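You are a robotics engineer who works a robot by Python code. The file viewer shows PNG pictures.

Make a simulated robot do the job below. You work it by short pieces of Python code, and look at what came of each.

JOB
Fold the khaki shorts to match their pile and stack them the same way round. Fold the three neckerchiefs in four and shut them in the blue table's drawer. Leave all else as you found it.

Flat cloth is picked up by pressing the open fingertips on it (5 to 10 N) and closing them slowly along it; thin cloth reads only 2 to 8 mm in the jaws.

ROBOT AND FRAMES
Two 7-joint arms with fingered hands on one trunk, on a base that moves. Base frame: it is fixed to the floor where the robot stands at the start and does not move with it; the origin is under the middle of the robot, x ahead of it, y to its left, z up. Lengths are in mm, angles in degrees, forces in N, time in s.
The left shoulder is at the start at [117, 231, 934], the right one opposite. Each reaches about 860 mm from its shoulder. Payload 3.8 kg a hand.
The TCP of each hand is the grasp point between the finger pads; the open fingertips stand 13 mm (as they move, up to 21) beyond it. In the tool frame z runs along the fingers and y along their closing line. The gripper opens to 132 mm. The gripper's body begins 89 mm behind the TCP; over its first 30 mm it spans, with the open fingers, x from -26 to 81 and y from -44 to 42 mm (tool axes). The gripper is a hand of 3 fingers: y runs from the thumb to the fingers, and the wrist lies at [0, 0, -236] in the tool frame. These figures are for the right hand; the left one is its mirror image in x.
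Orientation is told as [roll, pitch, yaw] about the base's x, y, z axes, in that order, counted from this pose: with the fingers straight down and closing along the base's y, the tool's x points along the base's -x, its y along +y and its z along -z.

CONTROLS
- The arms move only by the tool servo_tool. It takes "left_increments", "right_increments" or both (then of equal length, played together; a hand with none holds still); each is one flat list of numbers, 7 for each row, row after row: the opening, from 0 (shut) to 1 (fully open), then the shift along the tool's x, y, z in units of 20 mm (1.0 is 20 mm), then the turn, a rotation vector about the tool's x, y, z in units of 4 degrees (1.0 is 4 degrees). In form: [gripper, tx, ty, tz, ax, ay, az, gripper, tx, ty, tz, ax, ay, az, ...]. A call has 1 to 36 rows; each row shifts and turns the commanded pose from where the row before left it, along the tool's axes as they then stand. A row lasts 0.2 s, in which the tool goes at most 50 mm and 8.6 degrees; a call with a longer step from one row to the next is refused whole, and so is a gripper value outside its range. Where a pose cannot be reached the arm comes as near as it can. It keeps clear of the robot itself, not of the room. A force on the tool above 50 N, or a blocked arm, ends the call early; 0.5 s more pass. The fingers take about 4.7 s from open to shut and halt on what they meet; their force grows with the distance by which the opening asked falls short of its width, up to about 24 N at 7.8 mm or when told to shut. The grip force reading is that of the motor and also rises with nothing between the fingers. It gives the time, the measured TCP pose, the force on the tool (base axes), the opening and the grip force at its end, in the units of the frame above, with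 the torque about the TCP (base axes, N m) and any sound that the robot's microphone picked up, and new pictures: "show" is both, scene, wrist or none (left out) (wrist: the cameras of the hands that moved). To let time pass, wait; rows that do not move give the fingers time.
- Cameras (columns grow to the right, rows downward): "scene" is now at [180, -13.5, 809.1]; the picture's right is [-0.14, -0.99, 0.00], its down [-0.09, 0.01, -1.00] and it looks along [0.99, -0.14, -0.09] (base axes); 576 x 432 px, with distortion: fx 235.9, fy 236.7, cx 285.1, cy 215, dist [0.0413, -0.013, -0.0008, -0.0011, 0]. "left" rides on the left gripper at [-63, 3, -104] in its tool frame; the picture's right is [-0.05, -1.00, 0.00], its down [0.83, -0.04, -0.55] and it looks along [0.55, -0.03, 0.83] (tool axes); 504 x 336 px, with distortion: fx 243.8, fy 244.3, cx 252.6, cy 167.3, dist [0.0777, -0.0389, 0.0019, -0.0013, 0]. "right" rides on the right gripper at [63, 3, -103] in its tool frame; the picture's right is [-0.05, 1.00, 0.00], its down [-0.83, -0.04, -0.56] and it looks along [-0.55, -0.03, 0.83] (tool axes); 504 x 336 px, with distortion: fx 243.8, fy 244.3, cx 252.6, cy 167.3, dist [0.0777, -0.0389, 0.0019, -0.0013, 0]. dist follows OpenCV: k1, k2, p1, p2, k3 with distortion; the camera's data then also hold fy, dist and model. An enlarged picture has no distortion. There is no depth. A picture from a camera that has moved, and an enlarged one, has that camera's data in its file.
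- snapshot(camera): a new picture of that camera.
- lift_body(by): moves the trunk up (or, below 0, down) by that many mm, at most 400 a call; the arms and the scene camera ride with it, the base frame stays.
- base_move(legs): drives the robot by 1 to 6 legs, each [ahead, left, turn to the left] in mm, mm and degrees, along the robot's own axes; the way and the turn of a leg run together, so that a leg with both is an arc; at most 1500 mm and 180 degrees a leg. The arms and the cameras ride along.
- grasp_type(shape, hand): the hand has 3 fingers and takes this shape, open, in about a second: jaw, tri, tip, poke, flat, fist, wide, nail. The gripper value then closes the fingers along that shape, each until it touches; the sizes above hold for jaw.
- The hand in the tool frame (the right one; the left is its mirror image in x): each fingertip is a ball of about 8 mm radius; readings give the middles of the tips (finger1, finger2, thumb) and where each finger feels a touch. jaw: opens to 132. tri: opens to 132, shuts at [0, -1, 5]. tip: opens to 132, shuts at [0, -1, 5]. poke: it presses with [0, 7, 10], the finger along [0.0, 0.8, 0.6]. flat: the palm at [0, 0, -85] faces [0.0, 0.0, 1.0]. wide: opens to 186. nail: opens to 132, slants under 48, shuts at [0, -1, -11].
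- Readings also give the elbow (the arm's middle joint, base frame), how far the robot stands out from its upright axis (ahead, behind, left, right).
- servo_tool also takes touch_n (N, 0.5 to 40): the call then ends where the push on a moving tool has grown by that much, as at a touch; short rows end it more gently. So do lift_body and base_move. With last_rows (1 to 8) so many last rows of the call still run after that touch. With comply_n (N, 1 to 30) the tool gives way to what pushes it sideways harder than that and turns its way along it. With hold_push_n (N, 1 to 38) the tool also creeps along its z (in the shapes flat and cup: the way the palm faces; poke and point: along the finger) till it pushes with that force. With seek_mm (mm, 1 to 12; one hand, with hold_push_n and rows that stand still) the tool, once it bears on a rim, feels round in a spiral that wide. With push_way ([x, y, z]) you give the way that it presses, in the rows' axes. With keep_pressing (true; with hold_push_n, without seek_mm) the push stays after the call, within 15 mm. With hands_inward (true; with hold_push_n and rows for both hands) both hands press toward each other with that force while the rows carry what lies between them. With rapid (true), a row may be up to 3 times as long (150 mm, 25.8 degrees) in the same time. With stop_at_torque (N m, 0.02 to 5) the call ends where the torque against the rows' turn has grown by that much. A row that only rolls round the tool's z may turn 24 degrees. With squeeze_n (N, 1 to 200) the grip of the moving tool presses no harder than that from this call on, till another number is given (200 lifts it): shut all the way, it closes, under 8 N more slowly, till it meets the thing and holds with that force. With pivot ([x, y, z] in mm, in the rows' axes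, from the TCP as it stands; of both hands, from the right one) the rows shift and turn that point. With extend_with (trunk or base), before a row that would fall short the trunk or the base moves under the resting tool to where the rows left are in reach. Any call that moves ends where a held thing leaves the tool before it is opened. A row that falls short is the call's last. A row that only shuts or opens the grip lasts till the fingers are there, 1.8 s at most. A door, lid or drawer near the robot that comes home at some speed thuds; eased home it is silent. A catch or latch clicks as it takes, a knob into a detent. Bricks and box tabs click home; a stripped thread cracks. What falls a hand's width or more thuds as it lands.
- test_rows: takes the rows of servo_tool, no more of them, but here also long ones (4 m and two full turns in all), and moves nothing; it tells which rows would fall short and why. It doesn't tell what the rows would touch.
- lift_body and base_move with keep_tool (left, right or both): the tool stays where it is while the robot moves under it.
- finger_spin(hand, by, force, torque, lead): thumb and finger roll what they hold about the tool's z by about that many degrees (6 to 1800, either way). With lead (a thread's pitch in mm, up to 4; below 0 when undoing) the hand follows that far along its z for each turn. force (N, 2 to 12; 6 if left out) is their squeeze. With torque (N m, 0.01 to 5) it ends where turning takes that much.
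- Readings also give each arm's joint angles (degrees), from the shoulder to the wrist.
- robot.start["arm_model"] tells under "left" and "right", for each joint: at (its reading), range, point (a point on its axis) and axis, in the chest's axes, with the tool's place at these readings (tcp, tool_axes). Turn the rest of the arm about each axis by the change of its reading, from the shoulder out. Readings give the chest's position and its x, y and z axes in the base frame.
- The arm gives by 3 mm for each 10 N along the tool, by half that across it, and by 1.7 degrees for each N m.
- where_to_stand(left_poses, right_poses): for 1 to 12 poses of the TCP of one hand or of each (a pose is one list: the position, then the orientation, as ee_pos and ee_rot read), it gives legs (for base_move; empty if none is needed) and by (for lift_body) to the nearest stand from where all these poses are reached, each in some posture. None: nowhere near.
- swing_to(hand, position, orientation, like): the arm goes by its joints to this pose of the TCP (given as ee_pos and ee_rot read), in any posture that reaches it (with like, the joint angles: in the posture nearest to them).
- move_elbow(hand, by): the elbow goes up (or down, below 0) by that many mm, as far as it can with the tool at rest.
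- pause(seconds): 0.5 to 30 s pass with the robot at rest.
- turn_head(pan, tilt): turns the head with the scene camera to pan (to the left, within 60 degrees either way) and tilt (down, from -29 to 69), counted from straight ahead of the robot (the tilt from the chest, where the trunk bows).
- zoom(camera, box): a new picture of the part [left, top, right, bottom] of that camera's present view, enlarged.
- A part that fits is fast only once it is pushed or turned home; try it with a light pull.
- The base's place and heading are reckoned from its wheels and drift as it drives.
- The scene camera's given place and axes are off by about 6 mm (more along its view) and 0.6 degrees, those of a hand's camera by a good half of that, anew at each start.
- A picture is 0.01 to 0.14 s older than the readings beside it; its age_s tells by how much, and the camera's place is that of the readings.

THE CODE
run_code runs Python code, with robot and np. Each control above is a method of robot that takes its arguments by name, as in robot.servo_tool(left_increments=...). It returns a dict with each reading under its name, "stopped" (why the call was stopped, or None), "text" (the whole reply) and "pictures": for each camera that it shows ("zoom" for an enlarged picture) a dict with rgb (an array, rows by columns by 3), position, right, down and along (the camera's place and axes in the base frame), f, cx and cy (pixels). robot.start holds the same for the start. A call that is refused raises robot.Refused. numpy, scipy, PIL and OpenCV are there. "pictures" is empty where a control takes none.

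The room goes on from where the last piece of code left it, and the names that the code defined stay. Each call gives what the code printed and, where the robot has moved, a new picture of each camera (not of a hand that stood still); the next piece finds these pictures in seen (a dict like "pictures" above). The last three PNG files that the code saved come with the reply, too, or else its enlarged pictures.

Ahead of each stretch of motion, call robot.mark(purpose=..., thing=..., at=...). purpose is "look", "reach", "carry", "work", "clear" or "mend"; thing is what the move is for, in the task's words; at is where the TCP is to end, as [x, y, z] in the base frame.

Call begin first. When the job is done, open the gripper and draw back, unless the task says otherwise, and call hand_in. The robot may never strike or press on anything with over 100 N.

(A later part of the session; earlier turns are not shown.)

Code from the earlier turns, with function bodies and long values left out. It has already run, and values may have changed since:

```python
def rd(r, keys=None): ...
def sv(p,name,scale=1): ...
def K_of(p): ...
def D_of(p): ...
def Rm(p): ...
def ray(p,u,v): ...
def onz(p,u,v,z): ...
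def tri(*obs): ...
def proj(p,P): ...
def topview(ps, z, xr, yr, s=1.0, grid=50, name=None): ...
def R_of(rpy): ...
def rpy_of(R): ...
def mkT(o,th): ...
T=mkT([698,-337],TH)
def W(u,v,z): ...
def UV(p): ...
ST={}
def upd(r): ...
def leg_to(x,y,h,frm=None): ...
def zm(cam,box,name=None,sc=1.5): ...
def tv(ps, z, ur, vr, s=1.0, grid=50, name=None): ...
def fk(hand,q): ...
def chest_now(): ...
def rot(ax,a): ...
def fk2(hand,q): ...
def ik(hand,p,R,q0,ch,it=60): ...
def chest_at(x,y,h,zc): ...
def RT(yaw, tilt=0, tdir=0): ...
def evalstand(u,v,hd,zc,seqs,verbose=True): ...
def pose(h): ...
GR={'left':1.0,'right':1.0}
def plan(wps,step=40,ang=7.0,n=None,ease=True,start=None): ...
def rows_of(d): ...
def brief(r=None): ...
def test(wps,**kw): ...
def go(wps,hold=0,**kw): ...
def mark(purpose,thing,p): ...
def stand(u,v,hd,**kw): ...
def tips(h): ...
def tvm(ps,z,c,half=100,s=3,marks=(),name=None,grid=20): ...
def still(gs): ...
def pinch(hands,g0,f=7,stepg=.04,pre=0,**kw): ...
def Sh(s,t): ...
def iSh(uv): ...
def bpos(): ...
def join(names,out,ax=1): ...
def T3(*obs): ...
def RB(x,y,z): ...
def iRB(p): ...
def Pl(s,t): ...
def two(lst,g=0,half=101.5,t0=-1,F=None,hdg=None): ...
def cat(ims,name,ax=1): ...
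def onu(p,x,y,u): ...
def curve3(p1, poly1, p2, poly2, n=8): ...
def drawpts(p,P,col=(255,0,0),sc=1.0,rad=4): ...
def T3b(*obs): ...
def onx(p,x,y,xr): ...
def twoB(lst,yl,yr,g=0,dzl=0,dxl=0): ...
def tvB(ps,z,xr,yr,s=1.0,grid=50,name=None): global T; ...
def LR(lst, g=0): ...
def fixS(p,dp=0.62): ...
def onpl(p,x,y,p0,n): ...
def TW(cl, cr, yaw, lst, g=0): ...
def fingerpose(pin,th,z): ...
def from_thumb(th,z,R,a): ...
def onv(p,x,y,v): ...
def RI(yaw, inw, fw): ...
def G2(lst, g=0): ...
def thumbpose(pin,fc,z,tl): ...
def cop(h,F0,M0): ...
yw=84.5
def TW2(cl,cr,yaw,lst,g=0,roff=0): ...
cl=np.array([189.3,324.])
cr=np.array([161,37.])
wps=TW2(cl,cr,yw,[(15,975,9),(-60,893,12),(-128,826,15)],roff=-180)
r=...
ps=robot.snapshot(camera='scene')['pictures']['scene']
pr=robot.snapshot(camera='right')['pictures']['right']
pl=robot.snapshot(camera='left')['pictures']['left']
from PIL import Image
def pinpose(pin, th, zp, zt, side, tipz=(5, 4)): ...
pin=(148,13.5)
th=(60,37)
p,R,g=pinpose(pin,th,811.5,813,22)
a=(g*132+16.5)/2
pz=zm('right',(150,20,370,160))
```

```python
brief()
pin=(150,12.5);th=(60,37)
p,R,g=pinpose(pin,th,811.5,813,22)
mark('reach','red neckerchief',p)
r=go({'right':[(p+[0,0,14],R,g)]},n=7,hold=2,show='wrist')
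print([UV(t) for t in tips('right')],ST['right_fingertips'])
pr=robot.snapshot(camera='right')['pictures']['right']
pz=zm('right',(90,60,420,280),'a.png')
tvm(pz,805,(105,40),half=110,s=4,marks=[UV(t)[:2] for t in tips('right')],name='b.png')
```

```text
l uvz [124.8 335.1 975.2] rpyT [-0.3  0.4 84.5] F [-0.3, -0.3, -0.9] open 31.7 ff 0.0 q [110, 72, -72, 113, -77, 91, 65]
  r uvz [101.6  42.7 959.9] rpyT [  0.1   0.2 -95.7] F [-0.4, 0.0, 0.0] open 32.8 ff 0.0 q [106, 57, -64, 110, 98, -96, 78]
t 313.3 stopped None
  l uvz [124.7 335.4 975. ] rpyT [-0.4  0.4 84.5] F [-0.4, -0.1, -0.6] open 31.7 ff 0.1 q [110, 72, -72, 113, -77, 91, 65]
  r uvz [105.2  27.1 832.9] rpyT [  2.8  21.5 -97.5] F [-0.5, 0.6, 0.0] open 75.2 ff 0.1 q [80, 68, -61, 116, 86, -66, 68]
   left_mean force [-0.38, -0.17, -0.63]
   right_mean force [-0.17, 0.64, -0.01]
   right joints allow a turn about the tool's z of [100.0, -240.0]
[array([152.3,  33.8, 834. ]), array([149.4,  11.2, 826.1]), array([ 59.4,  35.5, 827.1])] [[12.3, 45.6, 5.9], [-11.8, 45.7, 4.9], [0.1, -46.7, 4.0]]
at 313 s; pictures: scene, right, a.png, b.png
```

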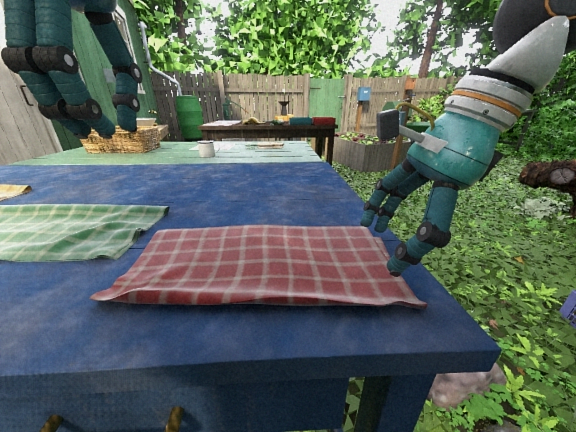

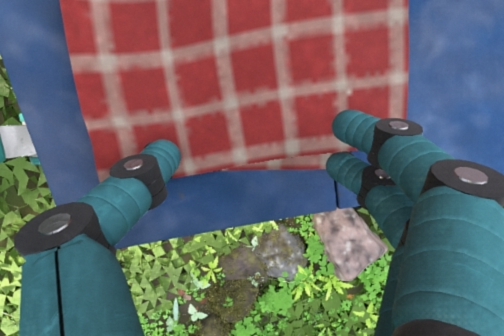

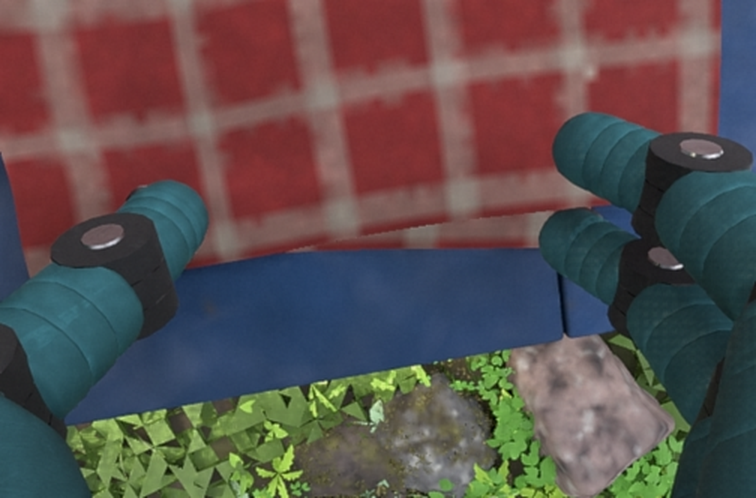

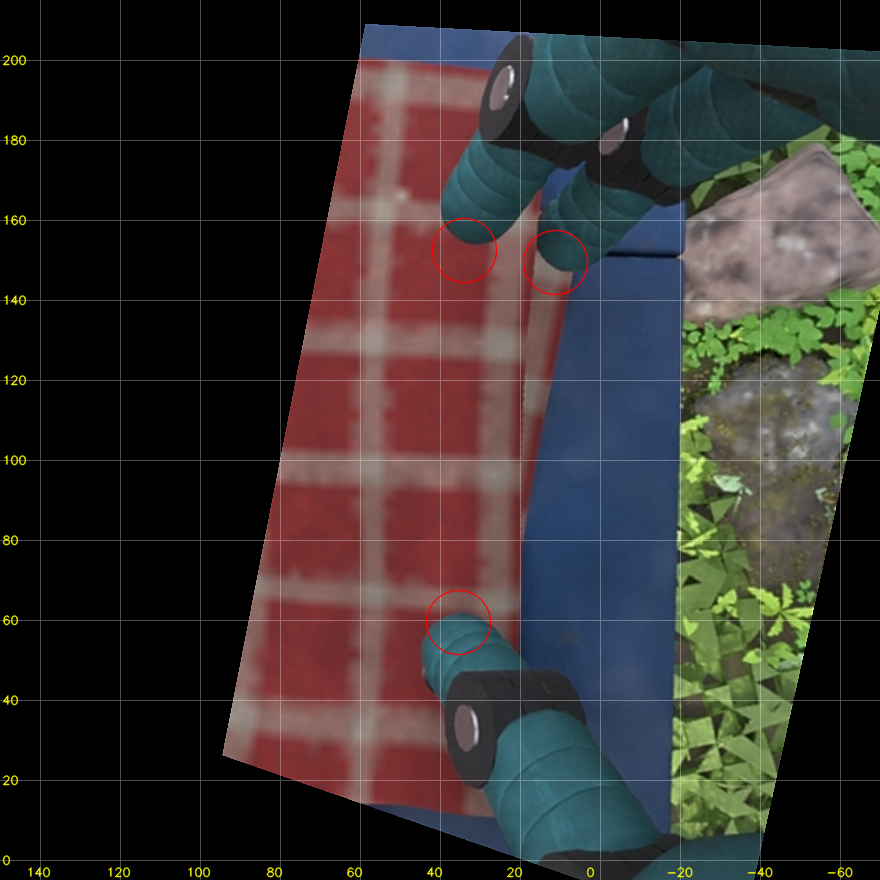

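```python
F0=np.array(ST['right_mean force']);M0=np.array(ST['right_moment'])
p0,R0=pose('right')
pt=W(104.5,23.3,822)
mark('work','red neckerchief',pt)
r=go({'right':[(pt,R0,g)]},n=2)
r=upd(robot.servo_tool(right_increments=still([g]*5),hold_push_n=6,keep_pressing=True));brief(r)
print([UV(t) for t in tips('right')],cop('right',F0,M0))
pz=zm('right',(90,60,420,280),'a.png')
tvm(pz,805,(105,40),half=110,s=4,marks=[UV(t)[:2] for t in tips('right')],name='b.png')
```

```text
t 314.1 stopped None
  l uvz [124.6 335.2 974.8] rpyT [-0.4  0.4 84.5] F [-0.4, -0.3, -0.4] open 31.7 ff 0.1 q [110, 72, -72, 113, -77, 91, 65]
  r uvz [104.4  23.7 822. ] rpyT [  2.8  21.4 -97.5] F [-0.6, 0.7, -0.2] open 75.2 ff 0.1 q [79, 68, -63, 116, 85, -64, 68]
   right joints allow a turn about the tool's z of [100.0, -240.0]
t 315.4 stopped None
  l uvz [124.5 335.3 974.8] rpyT [-0.4  0.4 84.5] F [-0.5, -0.4, -0.4] open 31.7 ff 0.1 q [110, 72, -72, 113, -77, 91, 65]
  r uvz [105.2  25.3 817.7] rpyT [  3.   21.4 -97.6] F [-2.2, -0.7, 7.1] open 75.4 ff 0.2 q [79, 67, -63, 116, 84, -64, 68]
   left_mean force [-0.48, -0.32, -0.41]
   right_mean force [-1.2, -0.04, 3.67]
   right_still pressing with 6
   right_touch [None, [-15.7, 46.8, 13.4], [-5.3, -52.3, 12.8]]
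   right joints allow a turn about the tool's z of [100.0, -240.0]
[array([152.4,  31.9, 818.9]), array([149.4,   9.3, 811.1]), array([ 59.5,  33.9, 811.7])] [-16.2  13.6  -5.6]
at 315 s; pictures: scene, right, a.png, b.png
```

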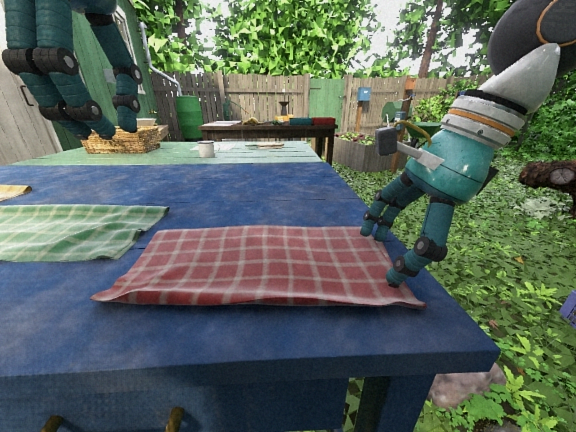

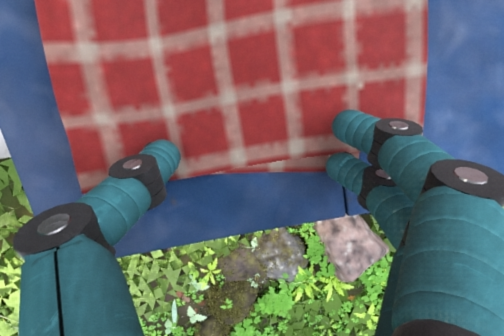

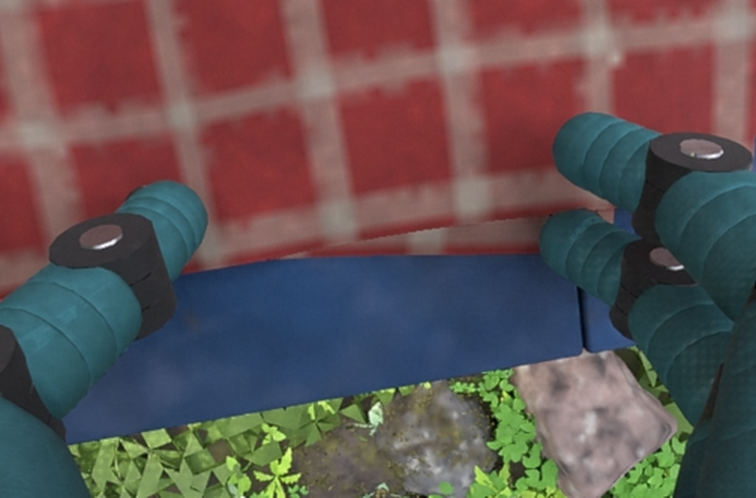

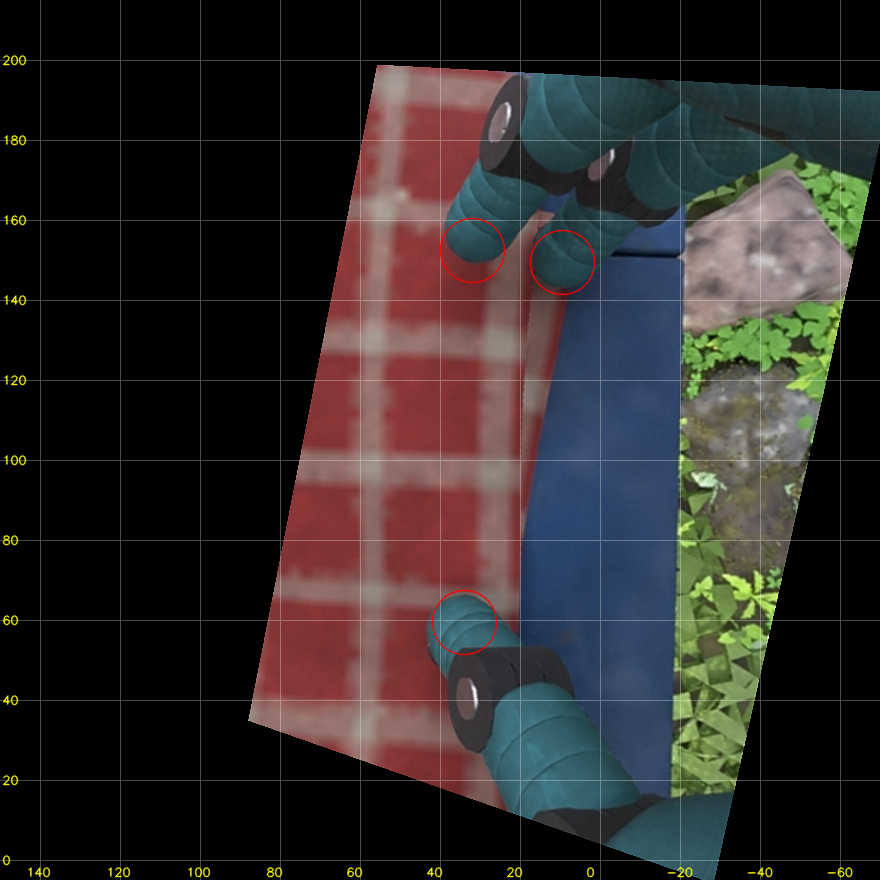

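```python
gs=list(np.linspace(g,g+0.27,8)[1:])+[g+0.27]
r=upd(robot.servo_tool(right_increments=still(gs),hold_push_n=6,keep_pressing=True));GR['right']=gs[-1];brief(r)
print([UV(t) for t in tips('right')])
pz=zm('right',(40,30,470,316),'a.png')
tvm(pz,805,(105,40),half=110,s=4,marks=[UV(t)[:2] for t in tips('right')],name='b.png')
pq=zm('scene',(70,180,470,340),'c.png',2)
```

```text
t 318.5 stopped None
  l uvz [124.3 335.4 975.2] rpyT [-0.4  0.4 84.5] F [-0.4, -0.3, -0.4] open 31.7 ff 0.1 q [110, 72, -72, 113, -77, 91, 65]
  r uvz [104.5  27.4 817. ] rpyT [  2.2  21.6 -97.7] F [-1.8, 0.5, 9.3] open 113.4 ff 8.2 q [79, 67, -63, 115, 85, -64, 68]
   left_mean force [-0.47, -0.29, -0.4]
   right_mean force [0.18, 0.07, 5.81]
   right_still pressing with 6
   right_touch [None, [-15.9, 69.7, 12.6], [-5.6, -72.8, 13.0]]
   right joints allow a turn about the tool's z of [100.0, -240.0]
[array([165.5,  31.2, 818.2]), array([166.6,   9.2, 809.1]), array([ 39.7,  38.9, 811.4])]
at 319 s; pictures: scene, right, a.png, b.png, c.png
```

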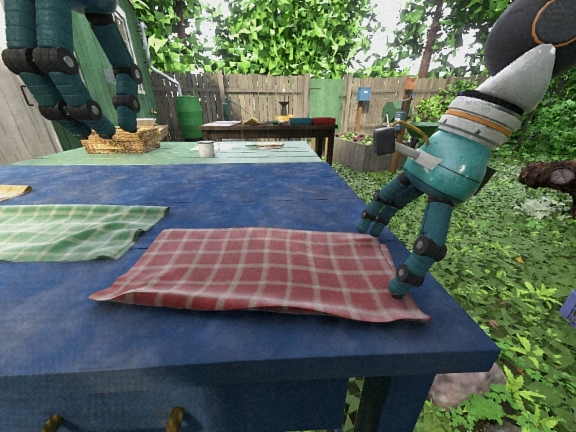

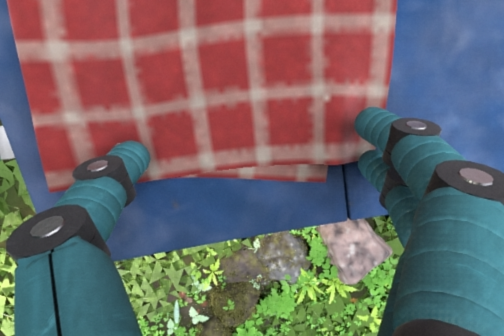

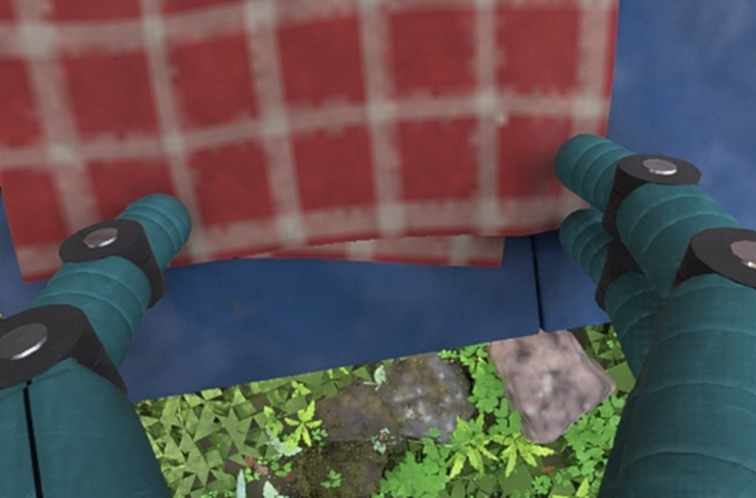

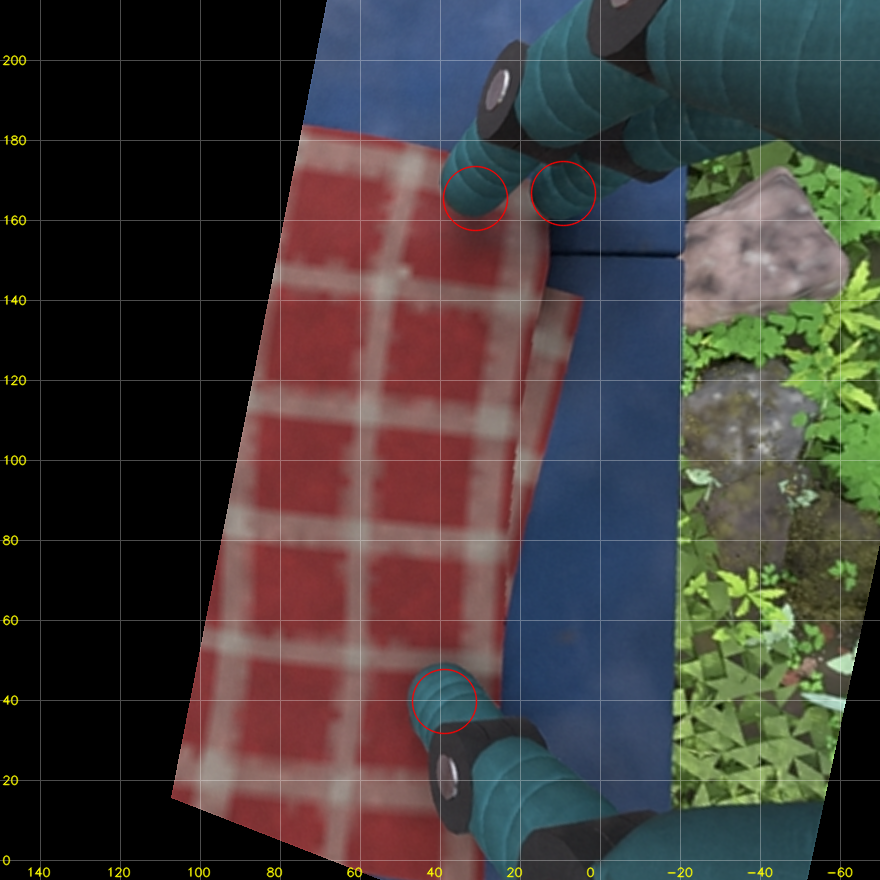

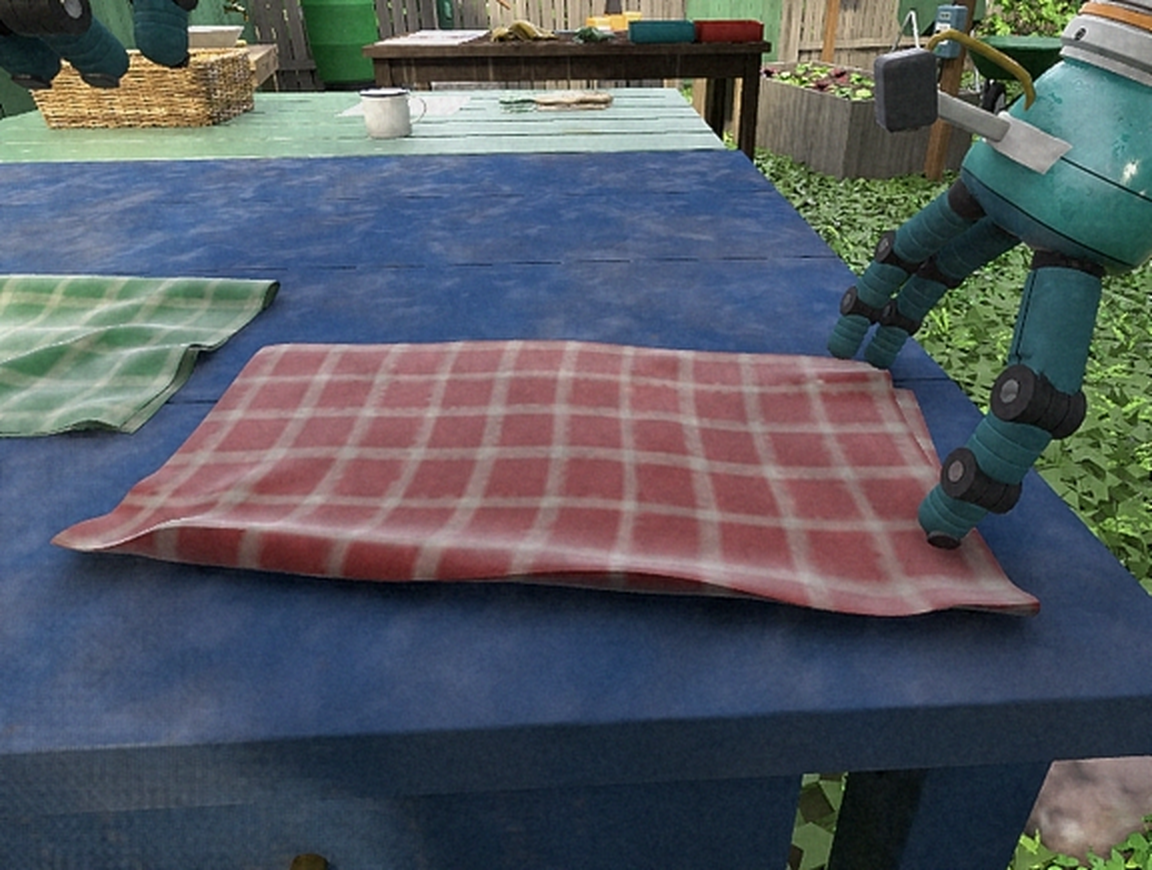

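```python
pin=(130,11.3);th=(44,38)
p,R,g=pinpose(pin,th,811.0,812.3,22)
mark('mend','red neckerchief',p)
p0,R0=pose('right')
r=go({'right':[(p0+[0,0,14],R0,GR['right'])]},n=2)
if r['stopped']: r=go({'right':[(p0+[0,0,14],R0,GR['right'])]},n=2)
pt=p-R[:,2]*4.5
r=go({'right':[(pt+[0,0,9],R,g)]},n=5,hold=3)
if r['stopped']: r=go({'right':[(pt+[0,0,9],R,g)]},n=3,hold=3)
print([UV(t) for t in tips('right')])
pz=zm('right',(90,60,420,280),'a.png')
tvm(pz,805,(105,40),half=110,s=4,marks=[UV(t)[:2] for t in tips('right')],name='b.png')
```

```text
t 319.6 stopped stopped in row 2 (right hand): the held thing left the tool; the commanded pose is now the measured one
  l uvz [125.  335.4 975.2] rpyT [-0.4  0.4 84.5] F [-0.3, -0.1, -0.6] open 31.7 ff 0.2 q [110, 72, -72, 113, -77, 91, 65]
  r uvz [104.9  27.5 827.9] rpyT [  2.6  21.6 -97.6] F [-0.3, 0.2, -0.1] open 106.9 ff 0.0 q [80, 68, -62, 116, 86, -65, 68]
   right joints allow a turn about the tool's z of [100.0, -240.0]
   stopped in row 2 (right hand) the held thing left the tool; the commanded pose is now the measured one
t 320.3 stopped None
  l uvz [124.9 335.2 975.6] rpyT [-0.4  0.4 84.5] F [-0.3, 0.0, -0.4] open 31.7 ff 0.1 q [110, 72, -72, 113, -77, 91, 65]
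  r uvz [104.8  27.5 830.9] rpyT [  2.   21.5 -97.8] F [-0.5, 0.5, 0.3] open 109.4 ff 0.1 q [80, 68, -62, 116, 87, -65, 68]
   right joints allow a turn about the tool's z of [100.0, -240.0]
t 321.9 stopped None
  l uvz [124.9 335.1 975.5] rpyT [-0.4  0.4 84.5] F [-0.2, -0.1, -0.4] open 31.7 ff 0.1 q [110, 72, -72, 113, -77, 91, 65]
  r uvz [ 86.5  27.1 831.8] rpyT [  3.2  21.9 -99. ] F [-0.6, 0.6, 0.0] open 72.3 ff 0.1 q [78, 70, -62, 121, 84, -64, 73]
   left_mean force [-0.28, -0.04, -0.49]
   right_mean force [-0.34, 0.67, -0.01]
   right joints allow a turn about the tool's z of [100.0, -240.0]
[array([131.6,  32.1, 834.8]), array([129.2,  10. , 825. ]), array([ 41.7,  36.8, 825.9])]
at 322 s; pictures: scene, right, a.png, b.png
```

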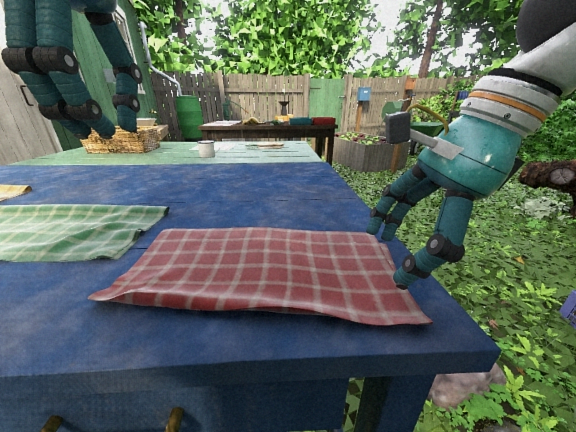

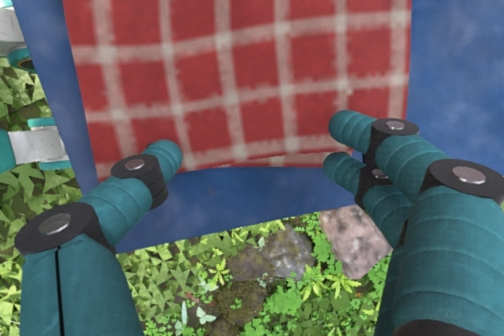

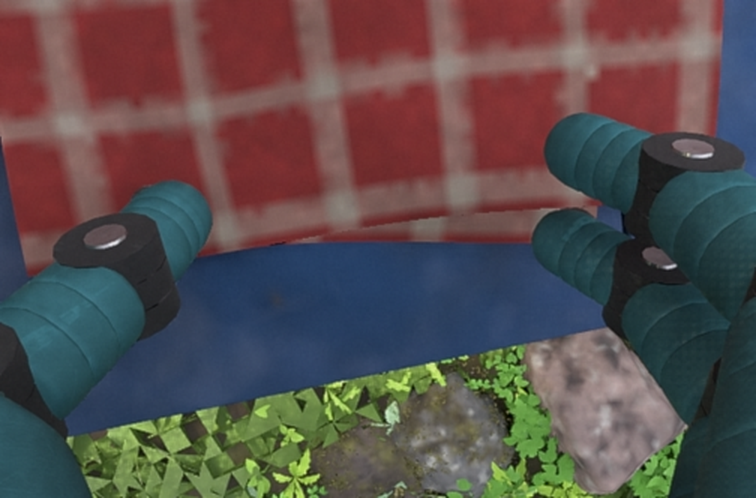

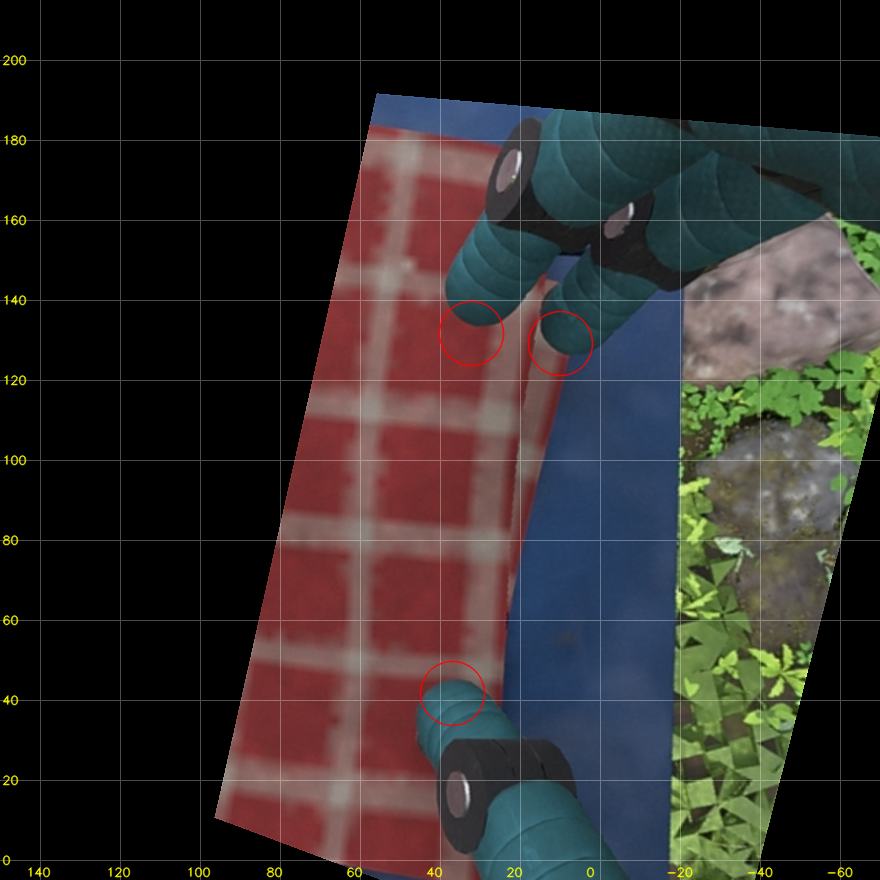

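```python
F0=np.array(ST['right_mean force']);M0=np.array(ST['right_moment'])
p0,R0=pose('right')
r=go({'right':[(p0+[0,0,-10]+(W(0,0.8,0)-W(0,0,0)),R0,g)]},n=2)
r=upd(robot.servo_tool(right_increments=still([g]*5),hold_push_n=6,keep_pressing=True));brief(r)
print([UV(t) for t in tips('right')],cop('right',F0,M0))
pz=zm('right',(90,60,420,280),'a.png')
if r['right_touch'][1] is not None and r['right_touch'][2] is not None:
    rows=[]
    for i in range(1,5): rows+=[g+0.032*i,0,-0.032*66/20,0,0,0,0]
    rows+=still([g+0.128])
    r=upd(robot.servo_tool(right_increments=rows,hold_push_n=6,keep_pressing=True));GR['right']=g+0.128;brief(r)
    print([UV(t) for t in tips('right')])
    pz=zm('right',(40,30,470,316),'c.png')
    tvm(pz,805,(85,40),half=110,s=4,marks=[UV(t)[:2] for t in tips('right')],name='b.png')
```

```text
t 322.7 stopped None
  l uvz [124.9 335.1 975.4] rpyT [-0.4  0.4 84.5] F [-0.3, -0.1, -0.5] open 31.7 ff 0.0 q [110, 72, -72, 113, -77, 91, 65]
  r uvz [ 87.3  28.  821.3] rpyT [  3.2  21.9 -99. ] F [-0.2, 0.5, 0.2] open 72.5 ff 0.1 q [78, 69, -63, 121, 82, -63, 73]
   right joints allow a turn about the tool's z of [100.0, -240.0]
t 324.2 stopped None
  l uvz [124.5 335.1 975.4] rpyT [-0.4  0.4 84.5] F [-0.2, -0.1, -0.5] open 31.7 ff 0.0 q [110, 72, -72, 113, -77, 91, 65]
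  r uvz [ 87.6  29.8 817.5] rpyT [  3.2  21.9 -99. ] F [-2.2, -0.5, 7.1] open 72.2 ff 0.0 q [77, 69, -63, 120, 82, -63, 73]
   left_mean force [-0.3, -0.07, -0.49]
   right_mean force [-1.1, -0.18, 3.75]
   right_still pressing with 6
   right_touch [None, [-15.3, 45.9, 14.1], [-5.1, -50.6, 13.4]]
   right joints allow a turn about the tool's z of [100.0, -240.0]
[array([132.7,  34.8, 820.5]), array([130.4,  12.7, 810.7]), array([ 42.9,  39.5, 811.6])] [-10.5  -0.9  -4.3]
t 325.7 stopped None
  l uvz [124.8 335.1 975.5] rpyT [-0.4  0.4 84.5] F [-0.2, 0.0, -0.5] open 31.7 ff 0.0 q [110, 72, -72, 113, -77, 91, 65]
  r uvz [ 80.3  32.  816.7] rpyT [  2.7  22.  -99.3] F [1.3, -0.8, 6.7] open 91.5 ff 3.4 q [77, 69, -63, 122, 81, -63, 74]
   right_still pressing with 6
   right_touch [None, [-15.7, 58.0, 12.5], [-5.5, -62.1, 13.2]]
   right joints allow a turn about the tool's z of [100.0, -250.0]
[array([134.2,  35. , 819.2]), array([132.8,  12.9, 810. ]), array([ 25.6,  43.4, 810.3])]
at 326 s; pictures: scene, right, a.png, c.png, b.png
```

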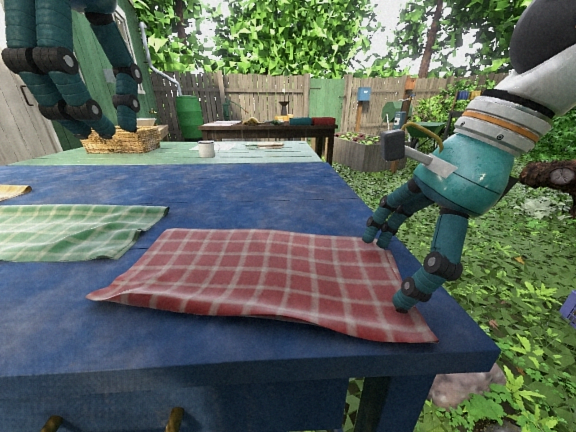

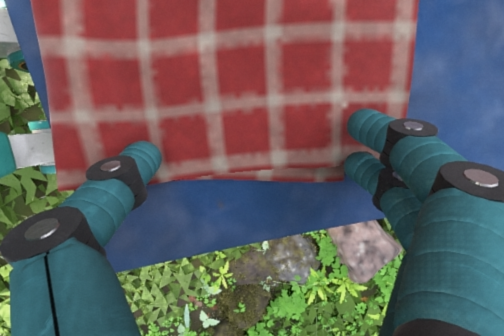

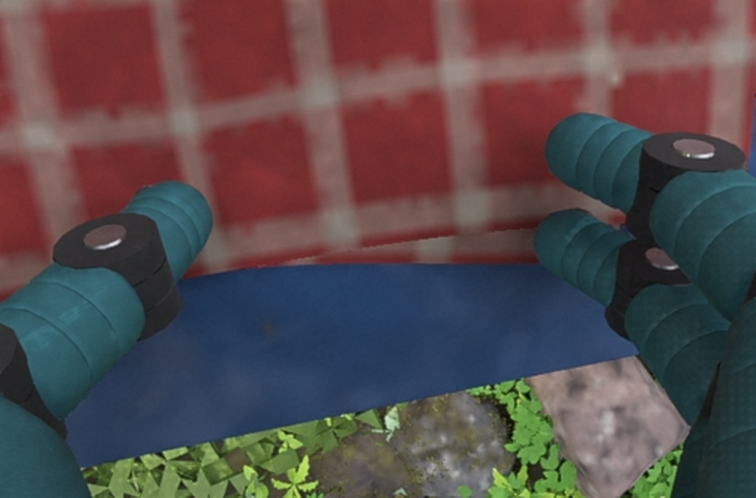

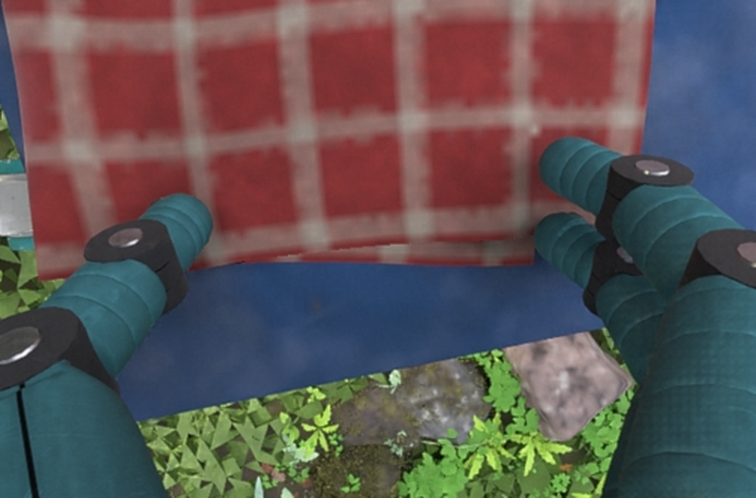

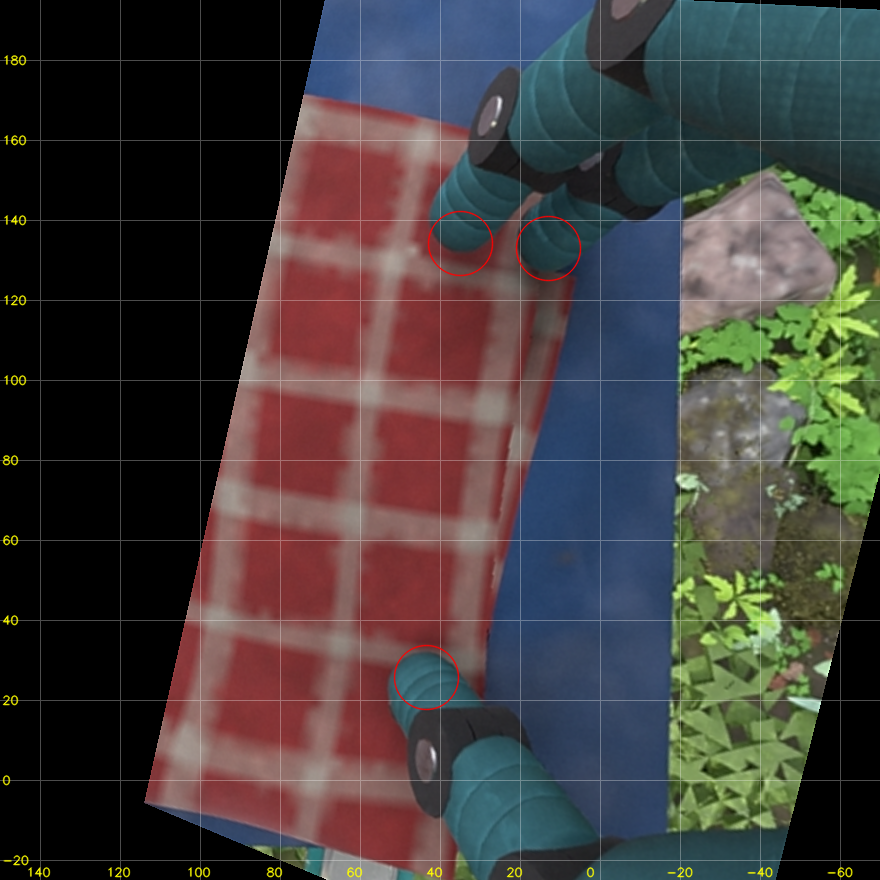

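```python
tp=[UV(t) for t in tips('right')];th0=tp[2];pin0=tp[1]
d=np.array([np.cos(np.radians(-9)),np.sin(np.radians(-9))])
pa,Ra,ga=pinpose(pin0[:2]+3*d,th0[:2]+3*d,817,811,22)
pb,Rb,gb=pinpose(np.array([156,10.5]),th0[:2]+38*d,817,811,22)
print(ga,gb,UV(pa),UV(pb))
mark('mend','red neckerchief',pb)
r=go({'right':[(pa,Ra,GR['right']),(pb,Rb,gb)]},n=9,hold=1,hold_push_n=4,keep_pressing=True)
print([UV(t) for t in tips('right')])
pz=zm('right',(40,30,470,316),'a.png')
tvm(pz,805,(105,40),half=110,s=4,marks=[UV(t)[:2] for t in tips('right')],name='b.png')
```

```text
0.7156391185520918 0.6032992571103216 [ 82.2  31.7 820.4] [109.5  28.  820.3]
t 327.2 stopped stopped in row 5 (right hand): the held thing left the tool; the commanded pose is now the measured one
  l uvz [125.  335.  975.6] rpyT [-0.4  0.4 84.5] F [-0.2, 0.1, -0.6] open 31.7 ff 0.1 q [110, 72, -72, 113, -77, 91, 65]
  r uvz [ 79.4  32.3 819.4] rpyT [  4.8  21.4 -98.4] F [-0.5, 0.6, -0.1] open 60.0 ff 7.6 q [77, 69, -63, 123, 78, -63, 76]
   right joints allow a turn about the tool's z of [100.0, -250.0]
   stopped in row 5 (right hand) the held thing left the tool; the commanded pose is now the measured one
[array([119.1,  38.4, 822.1]), array([116.4,  16.3, 813.5]), array([ 42.7,  40.9, 812.7])]
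at 328 s; pictures: scene, right, a.png, b.png
```

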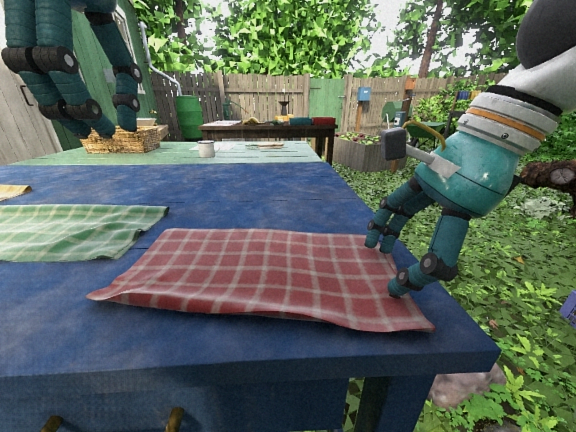

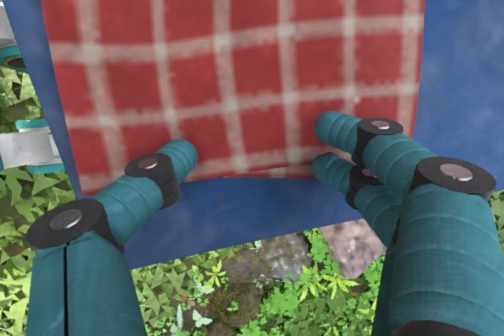

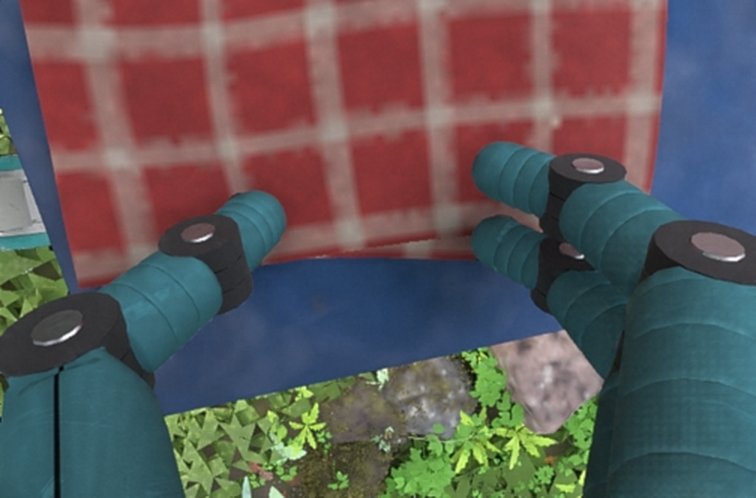

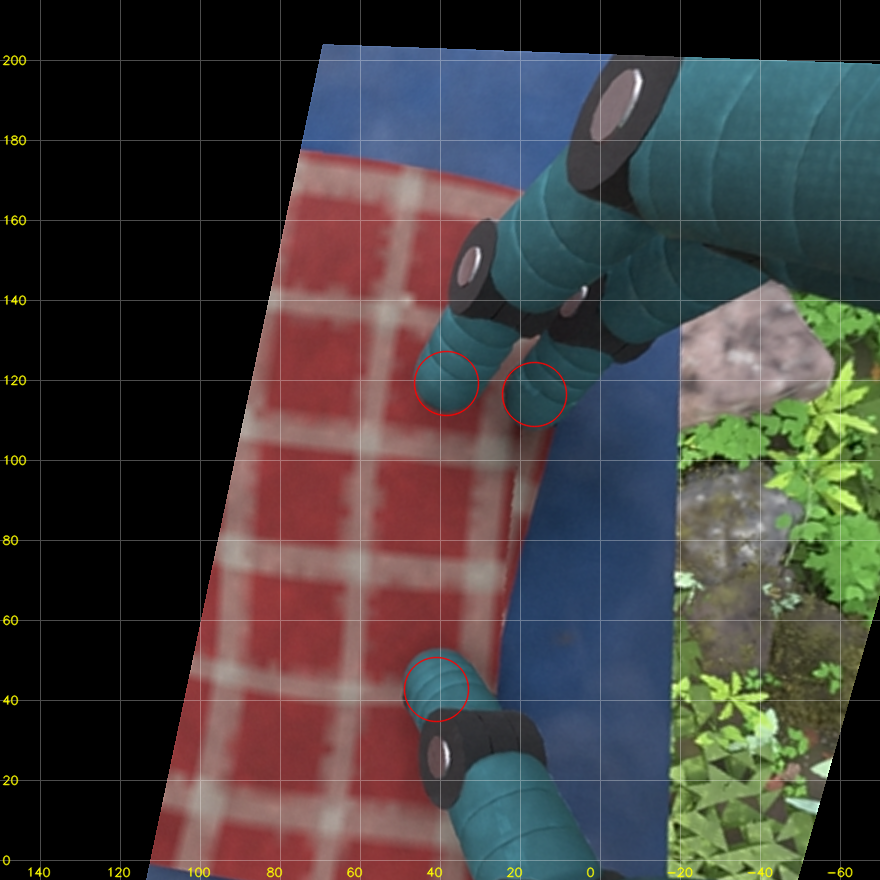

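```python
GR['right']=0.46
pin=(129,11.0);th=(46,40)
p,R,g=pinpose(pin,th,811.0,814.2,22)
mark('mend','red neckerchief',p)
pt=p-R[:,2]*4.0
r=go({'right':[(pt+[0,0,3],R,g)]},n=2,hold=3)
if r['stopped']: r=go({'right':[(pt+[0,0,3],R,g)]},n=2,hold=3)
F0=np.array(ST['right_mean force']);M0=np.array(ST['right_moment'])
print([UV(t) for t in tips('right')])
pz=zm('right',(40,30,470,316),'a.png')
tvm(pz,805,(105,40),half=110,s=4,marks=[UV(t)[:2] for t in tips('right')],name='b.png')
pq=zm('scene',(330,205,450,295),'c.png',1.5)
```

```text
t 329.0 stopped None
  l uvz [124.9 335.1 975.5] rpyT [-0.4  0.4 84.5] F [-0.2, 0.2, -0.7] open 31.7 ff 0.0 q [110, 72, -72, 113, -77, 91, 65]
  r uvz [ 87.8  27.8 825.2] rpyT [   1.5   22.2 -101.5] F [-0.3, 0.9, 0.0] open 69.6 ff 0.0 q [78, 69, -62, 120, 84, -64, 74]
   left_mean force [-0.24, 0.13, -0.66]
   right_mean force [-0.43, 0.79, 0.05]
   right joints allow a turn about the tool's z of [100.0, -240.0]
[array([132.4,  31.9, 825.1]), array([129.3,   9.6, 817.1]), array([ 45.5,  38.7, 820.8])]
at 329 s; pictures: scene, right, a.png, b.png, c.png
```

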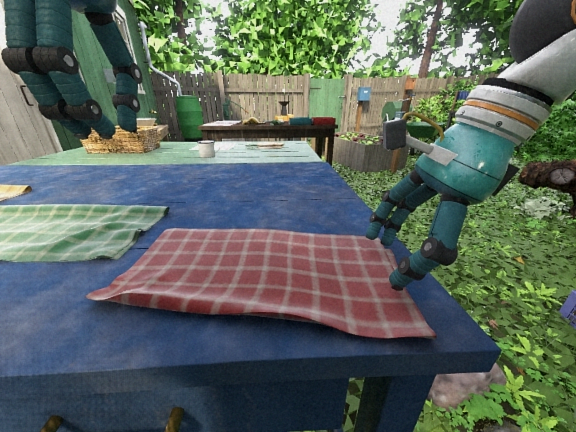

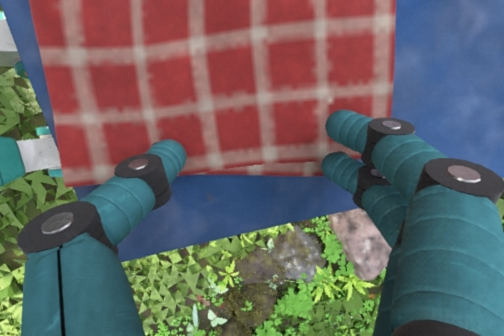

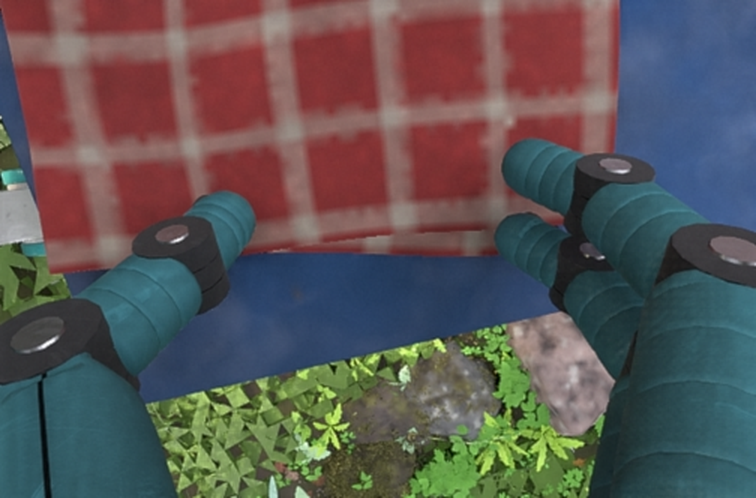

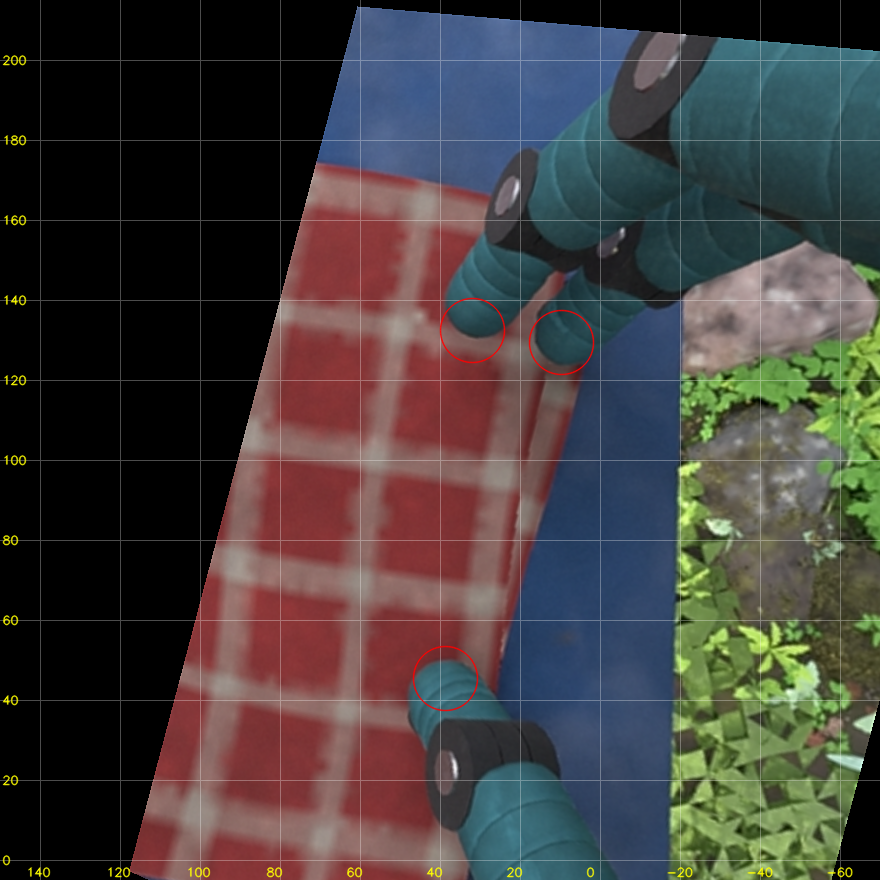

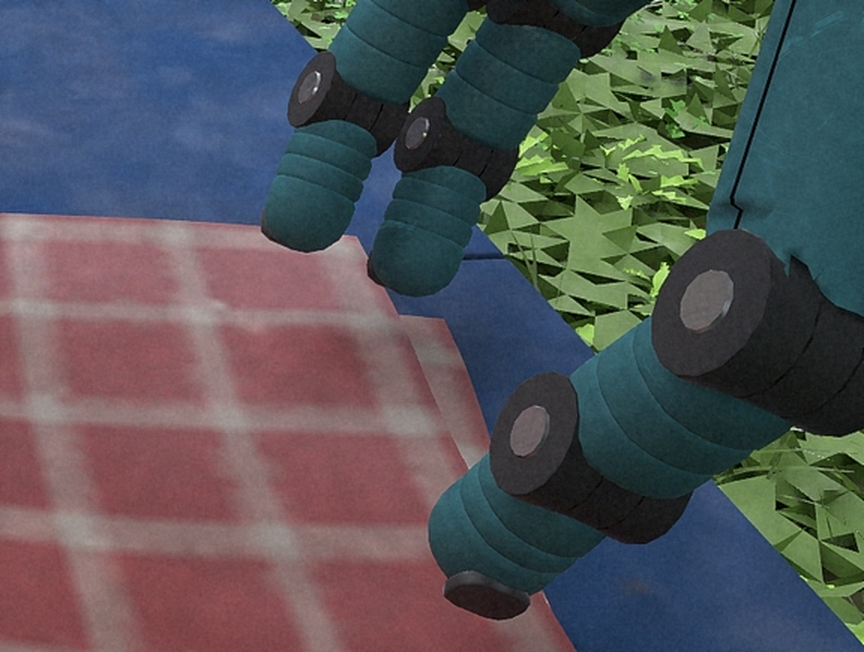

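```python
p0,R0=pose('right');dW=lambda du,dv,dz: W(du,dv,dz)-W(0,0,0)
r=go({'right':[(p0+dW(-6,-0.8,-3),R0,g)]},n=1)
r=upd(robot.servo_tool(right_increments=still([g]*5),hold_push_n=7,keep_pressing=True));brief(r)
print([UV(t) for t in tips('right')],cop('right',F0,M0))
pz=zm('right',(40,30,470,316),'a.png')
tvm(pz,805,(105,40),half=110,s=4,marks=[UV(t)[:2] for t in tips('right')],name='b.png')
pq=zm('scene',(330,215,450,305),'c.png',1.5)
```

```text
t 329.7 stopped None
  l uvz [124.8 335.1 975.5] rpyT [-0.4  0.4 84.5] F [-0.2, 0.0, -0.7] open 31.7 ff 0.0 q [110, 72, -72, 113, -77, 91, 65]
  r uvz [ 82.2  27.4 822.4] rpyT [   1.5   22.2 -101.5] F [-0.3, 0.7, -0.3] open 69.8 ff 0.1 q [77, 70, -62, 121, 83, -64, 75]
   right joints allow a turn about the tool's z of [100.0, -240.0]
t 330.9 stopped None
  l uvz [124.5 335.1 975.3] rpyT [-0.4  0.4 84.5] F [-0.3, 0.1, -0.7] open 31.7 ff 0.0 q [110, 72, -72, 113, -77, 91, 65]
  r uvz [ 83.3  28.8 818.3] rpyT [   2.2   22.1 -101.6] F [-1.2, -1.3, 6.6] open 69.4 ff 0.0 q [76, 69, -62, 121, 81, -63, 76]
   left_mean force [-0.26, 0.12, -0.68]
   right_mean force [-1.05, -0.42, 3.79]
   right_still pressing with 7
   right_touch [None, [-16.2, 44.9, 14.6], None]
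   right joints allow a turn about the tool's z of [100.0, -250.0]
[array([127.9,  32.7, 818.6]), array([124.7,  10.4, 810.7]), array([ 41.1,  40. , 813.4])] [-0.1 27.3  1. ]
at 331 s; pictures: scene, right, a.png, b.png, c.png
```

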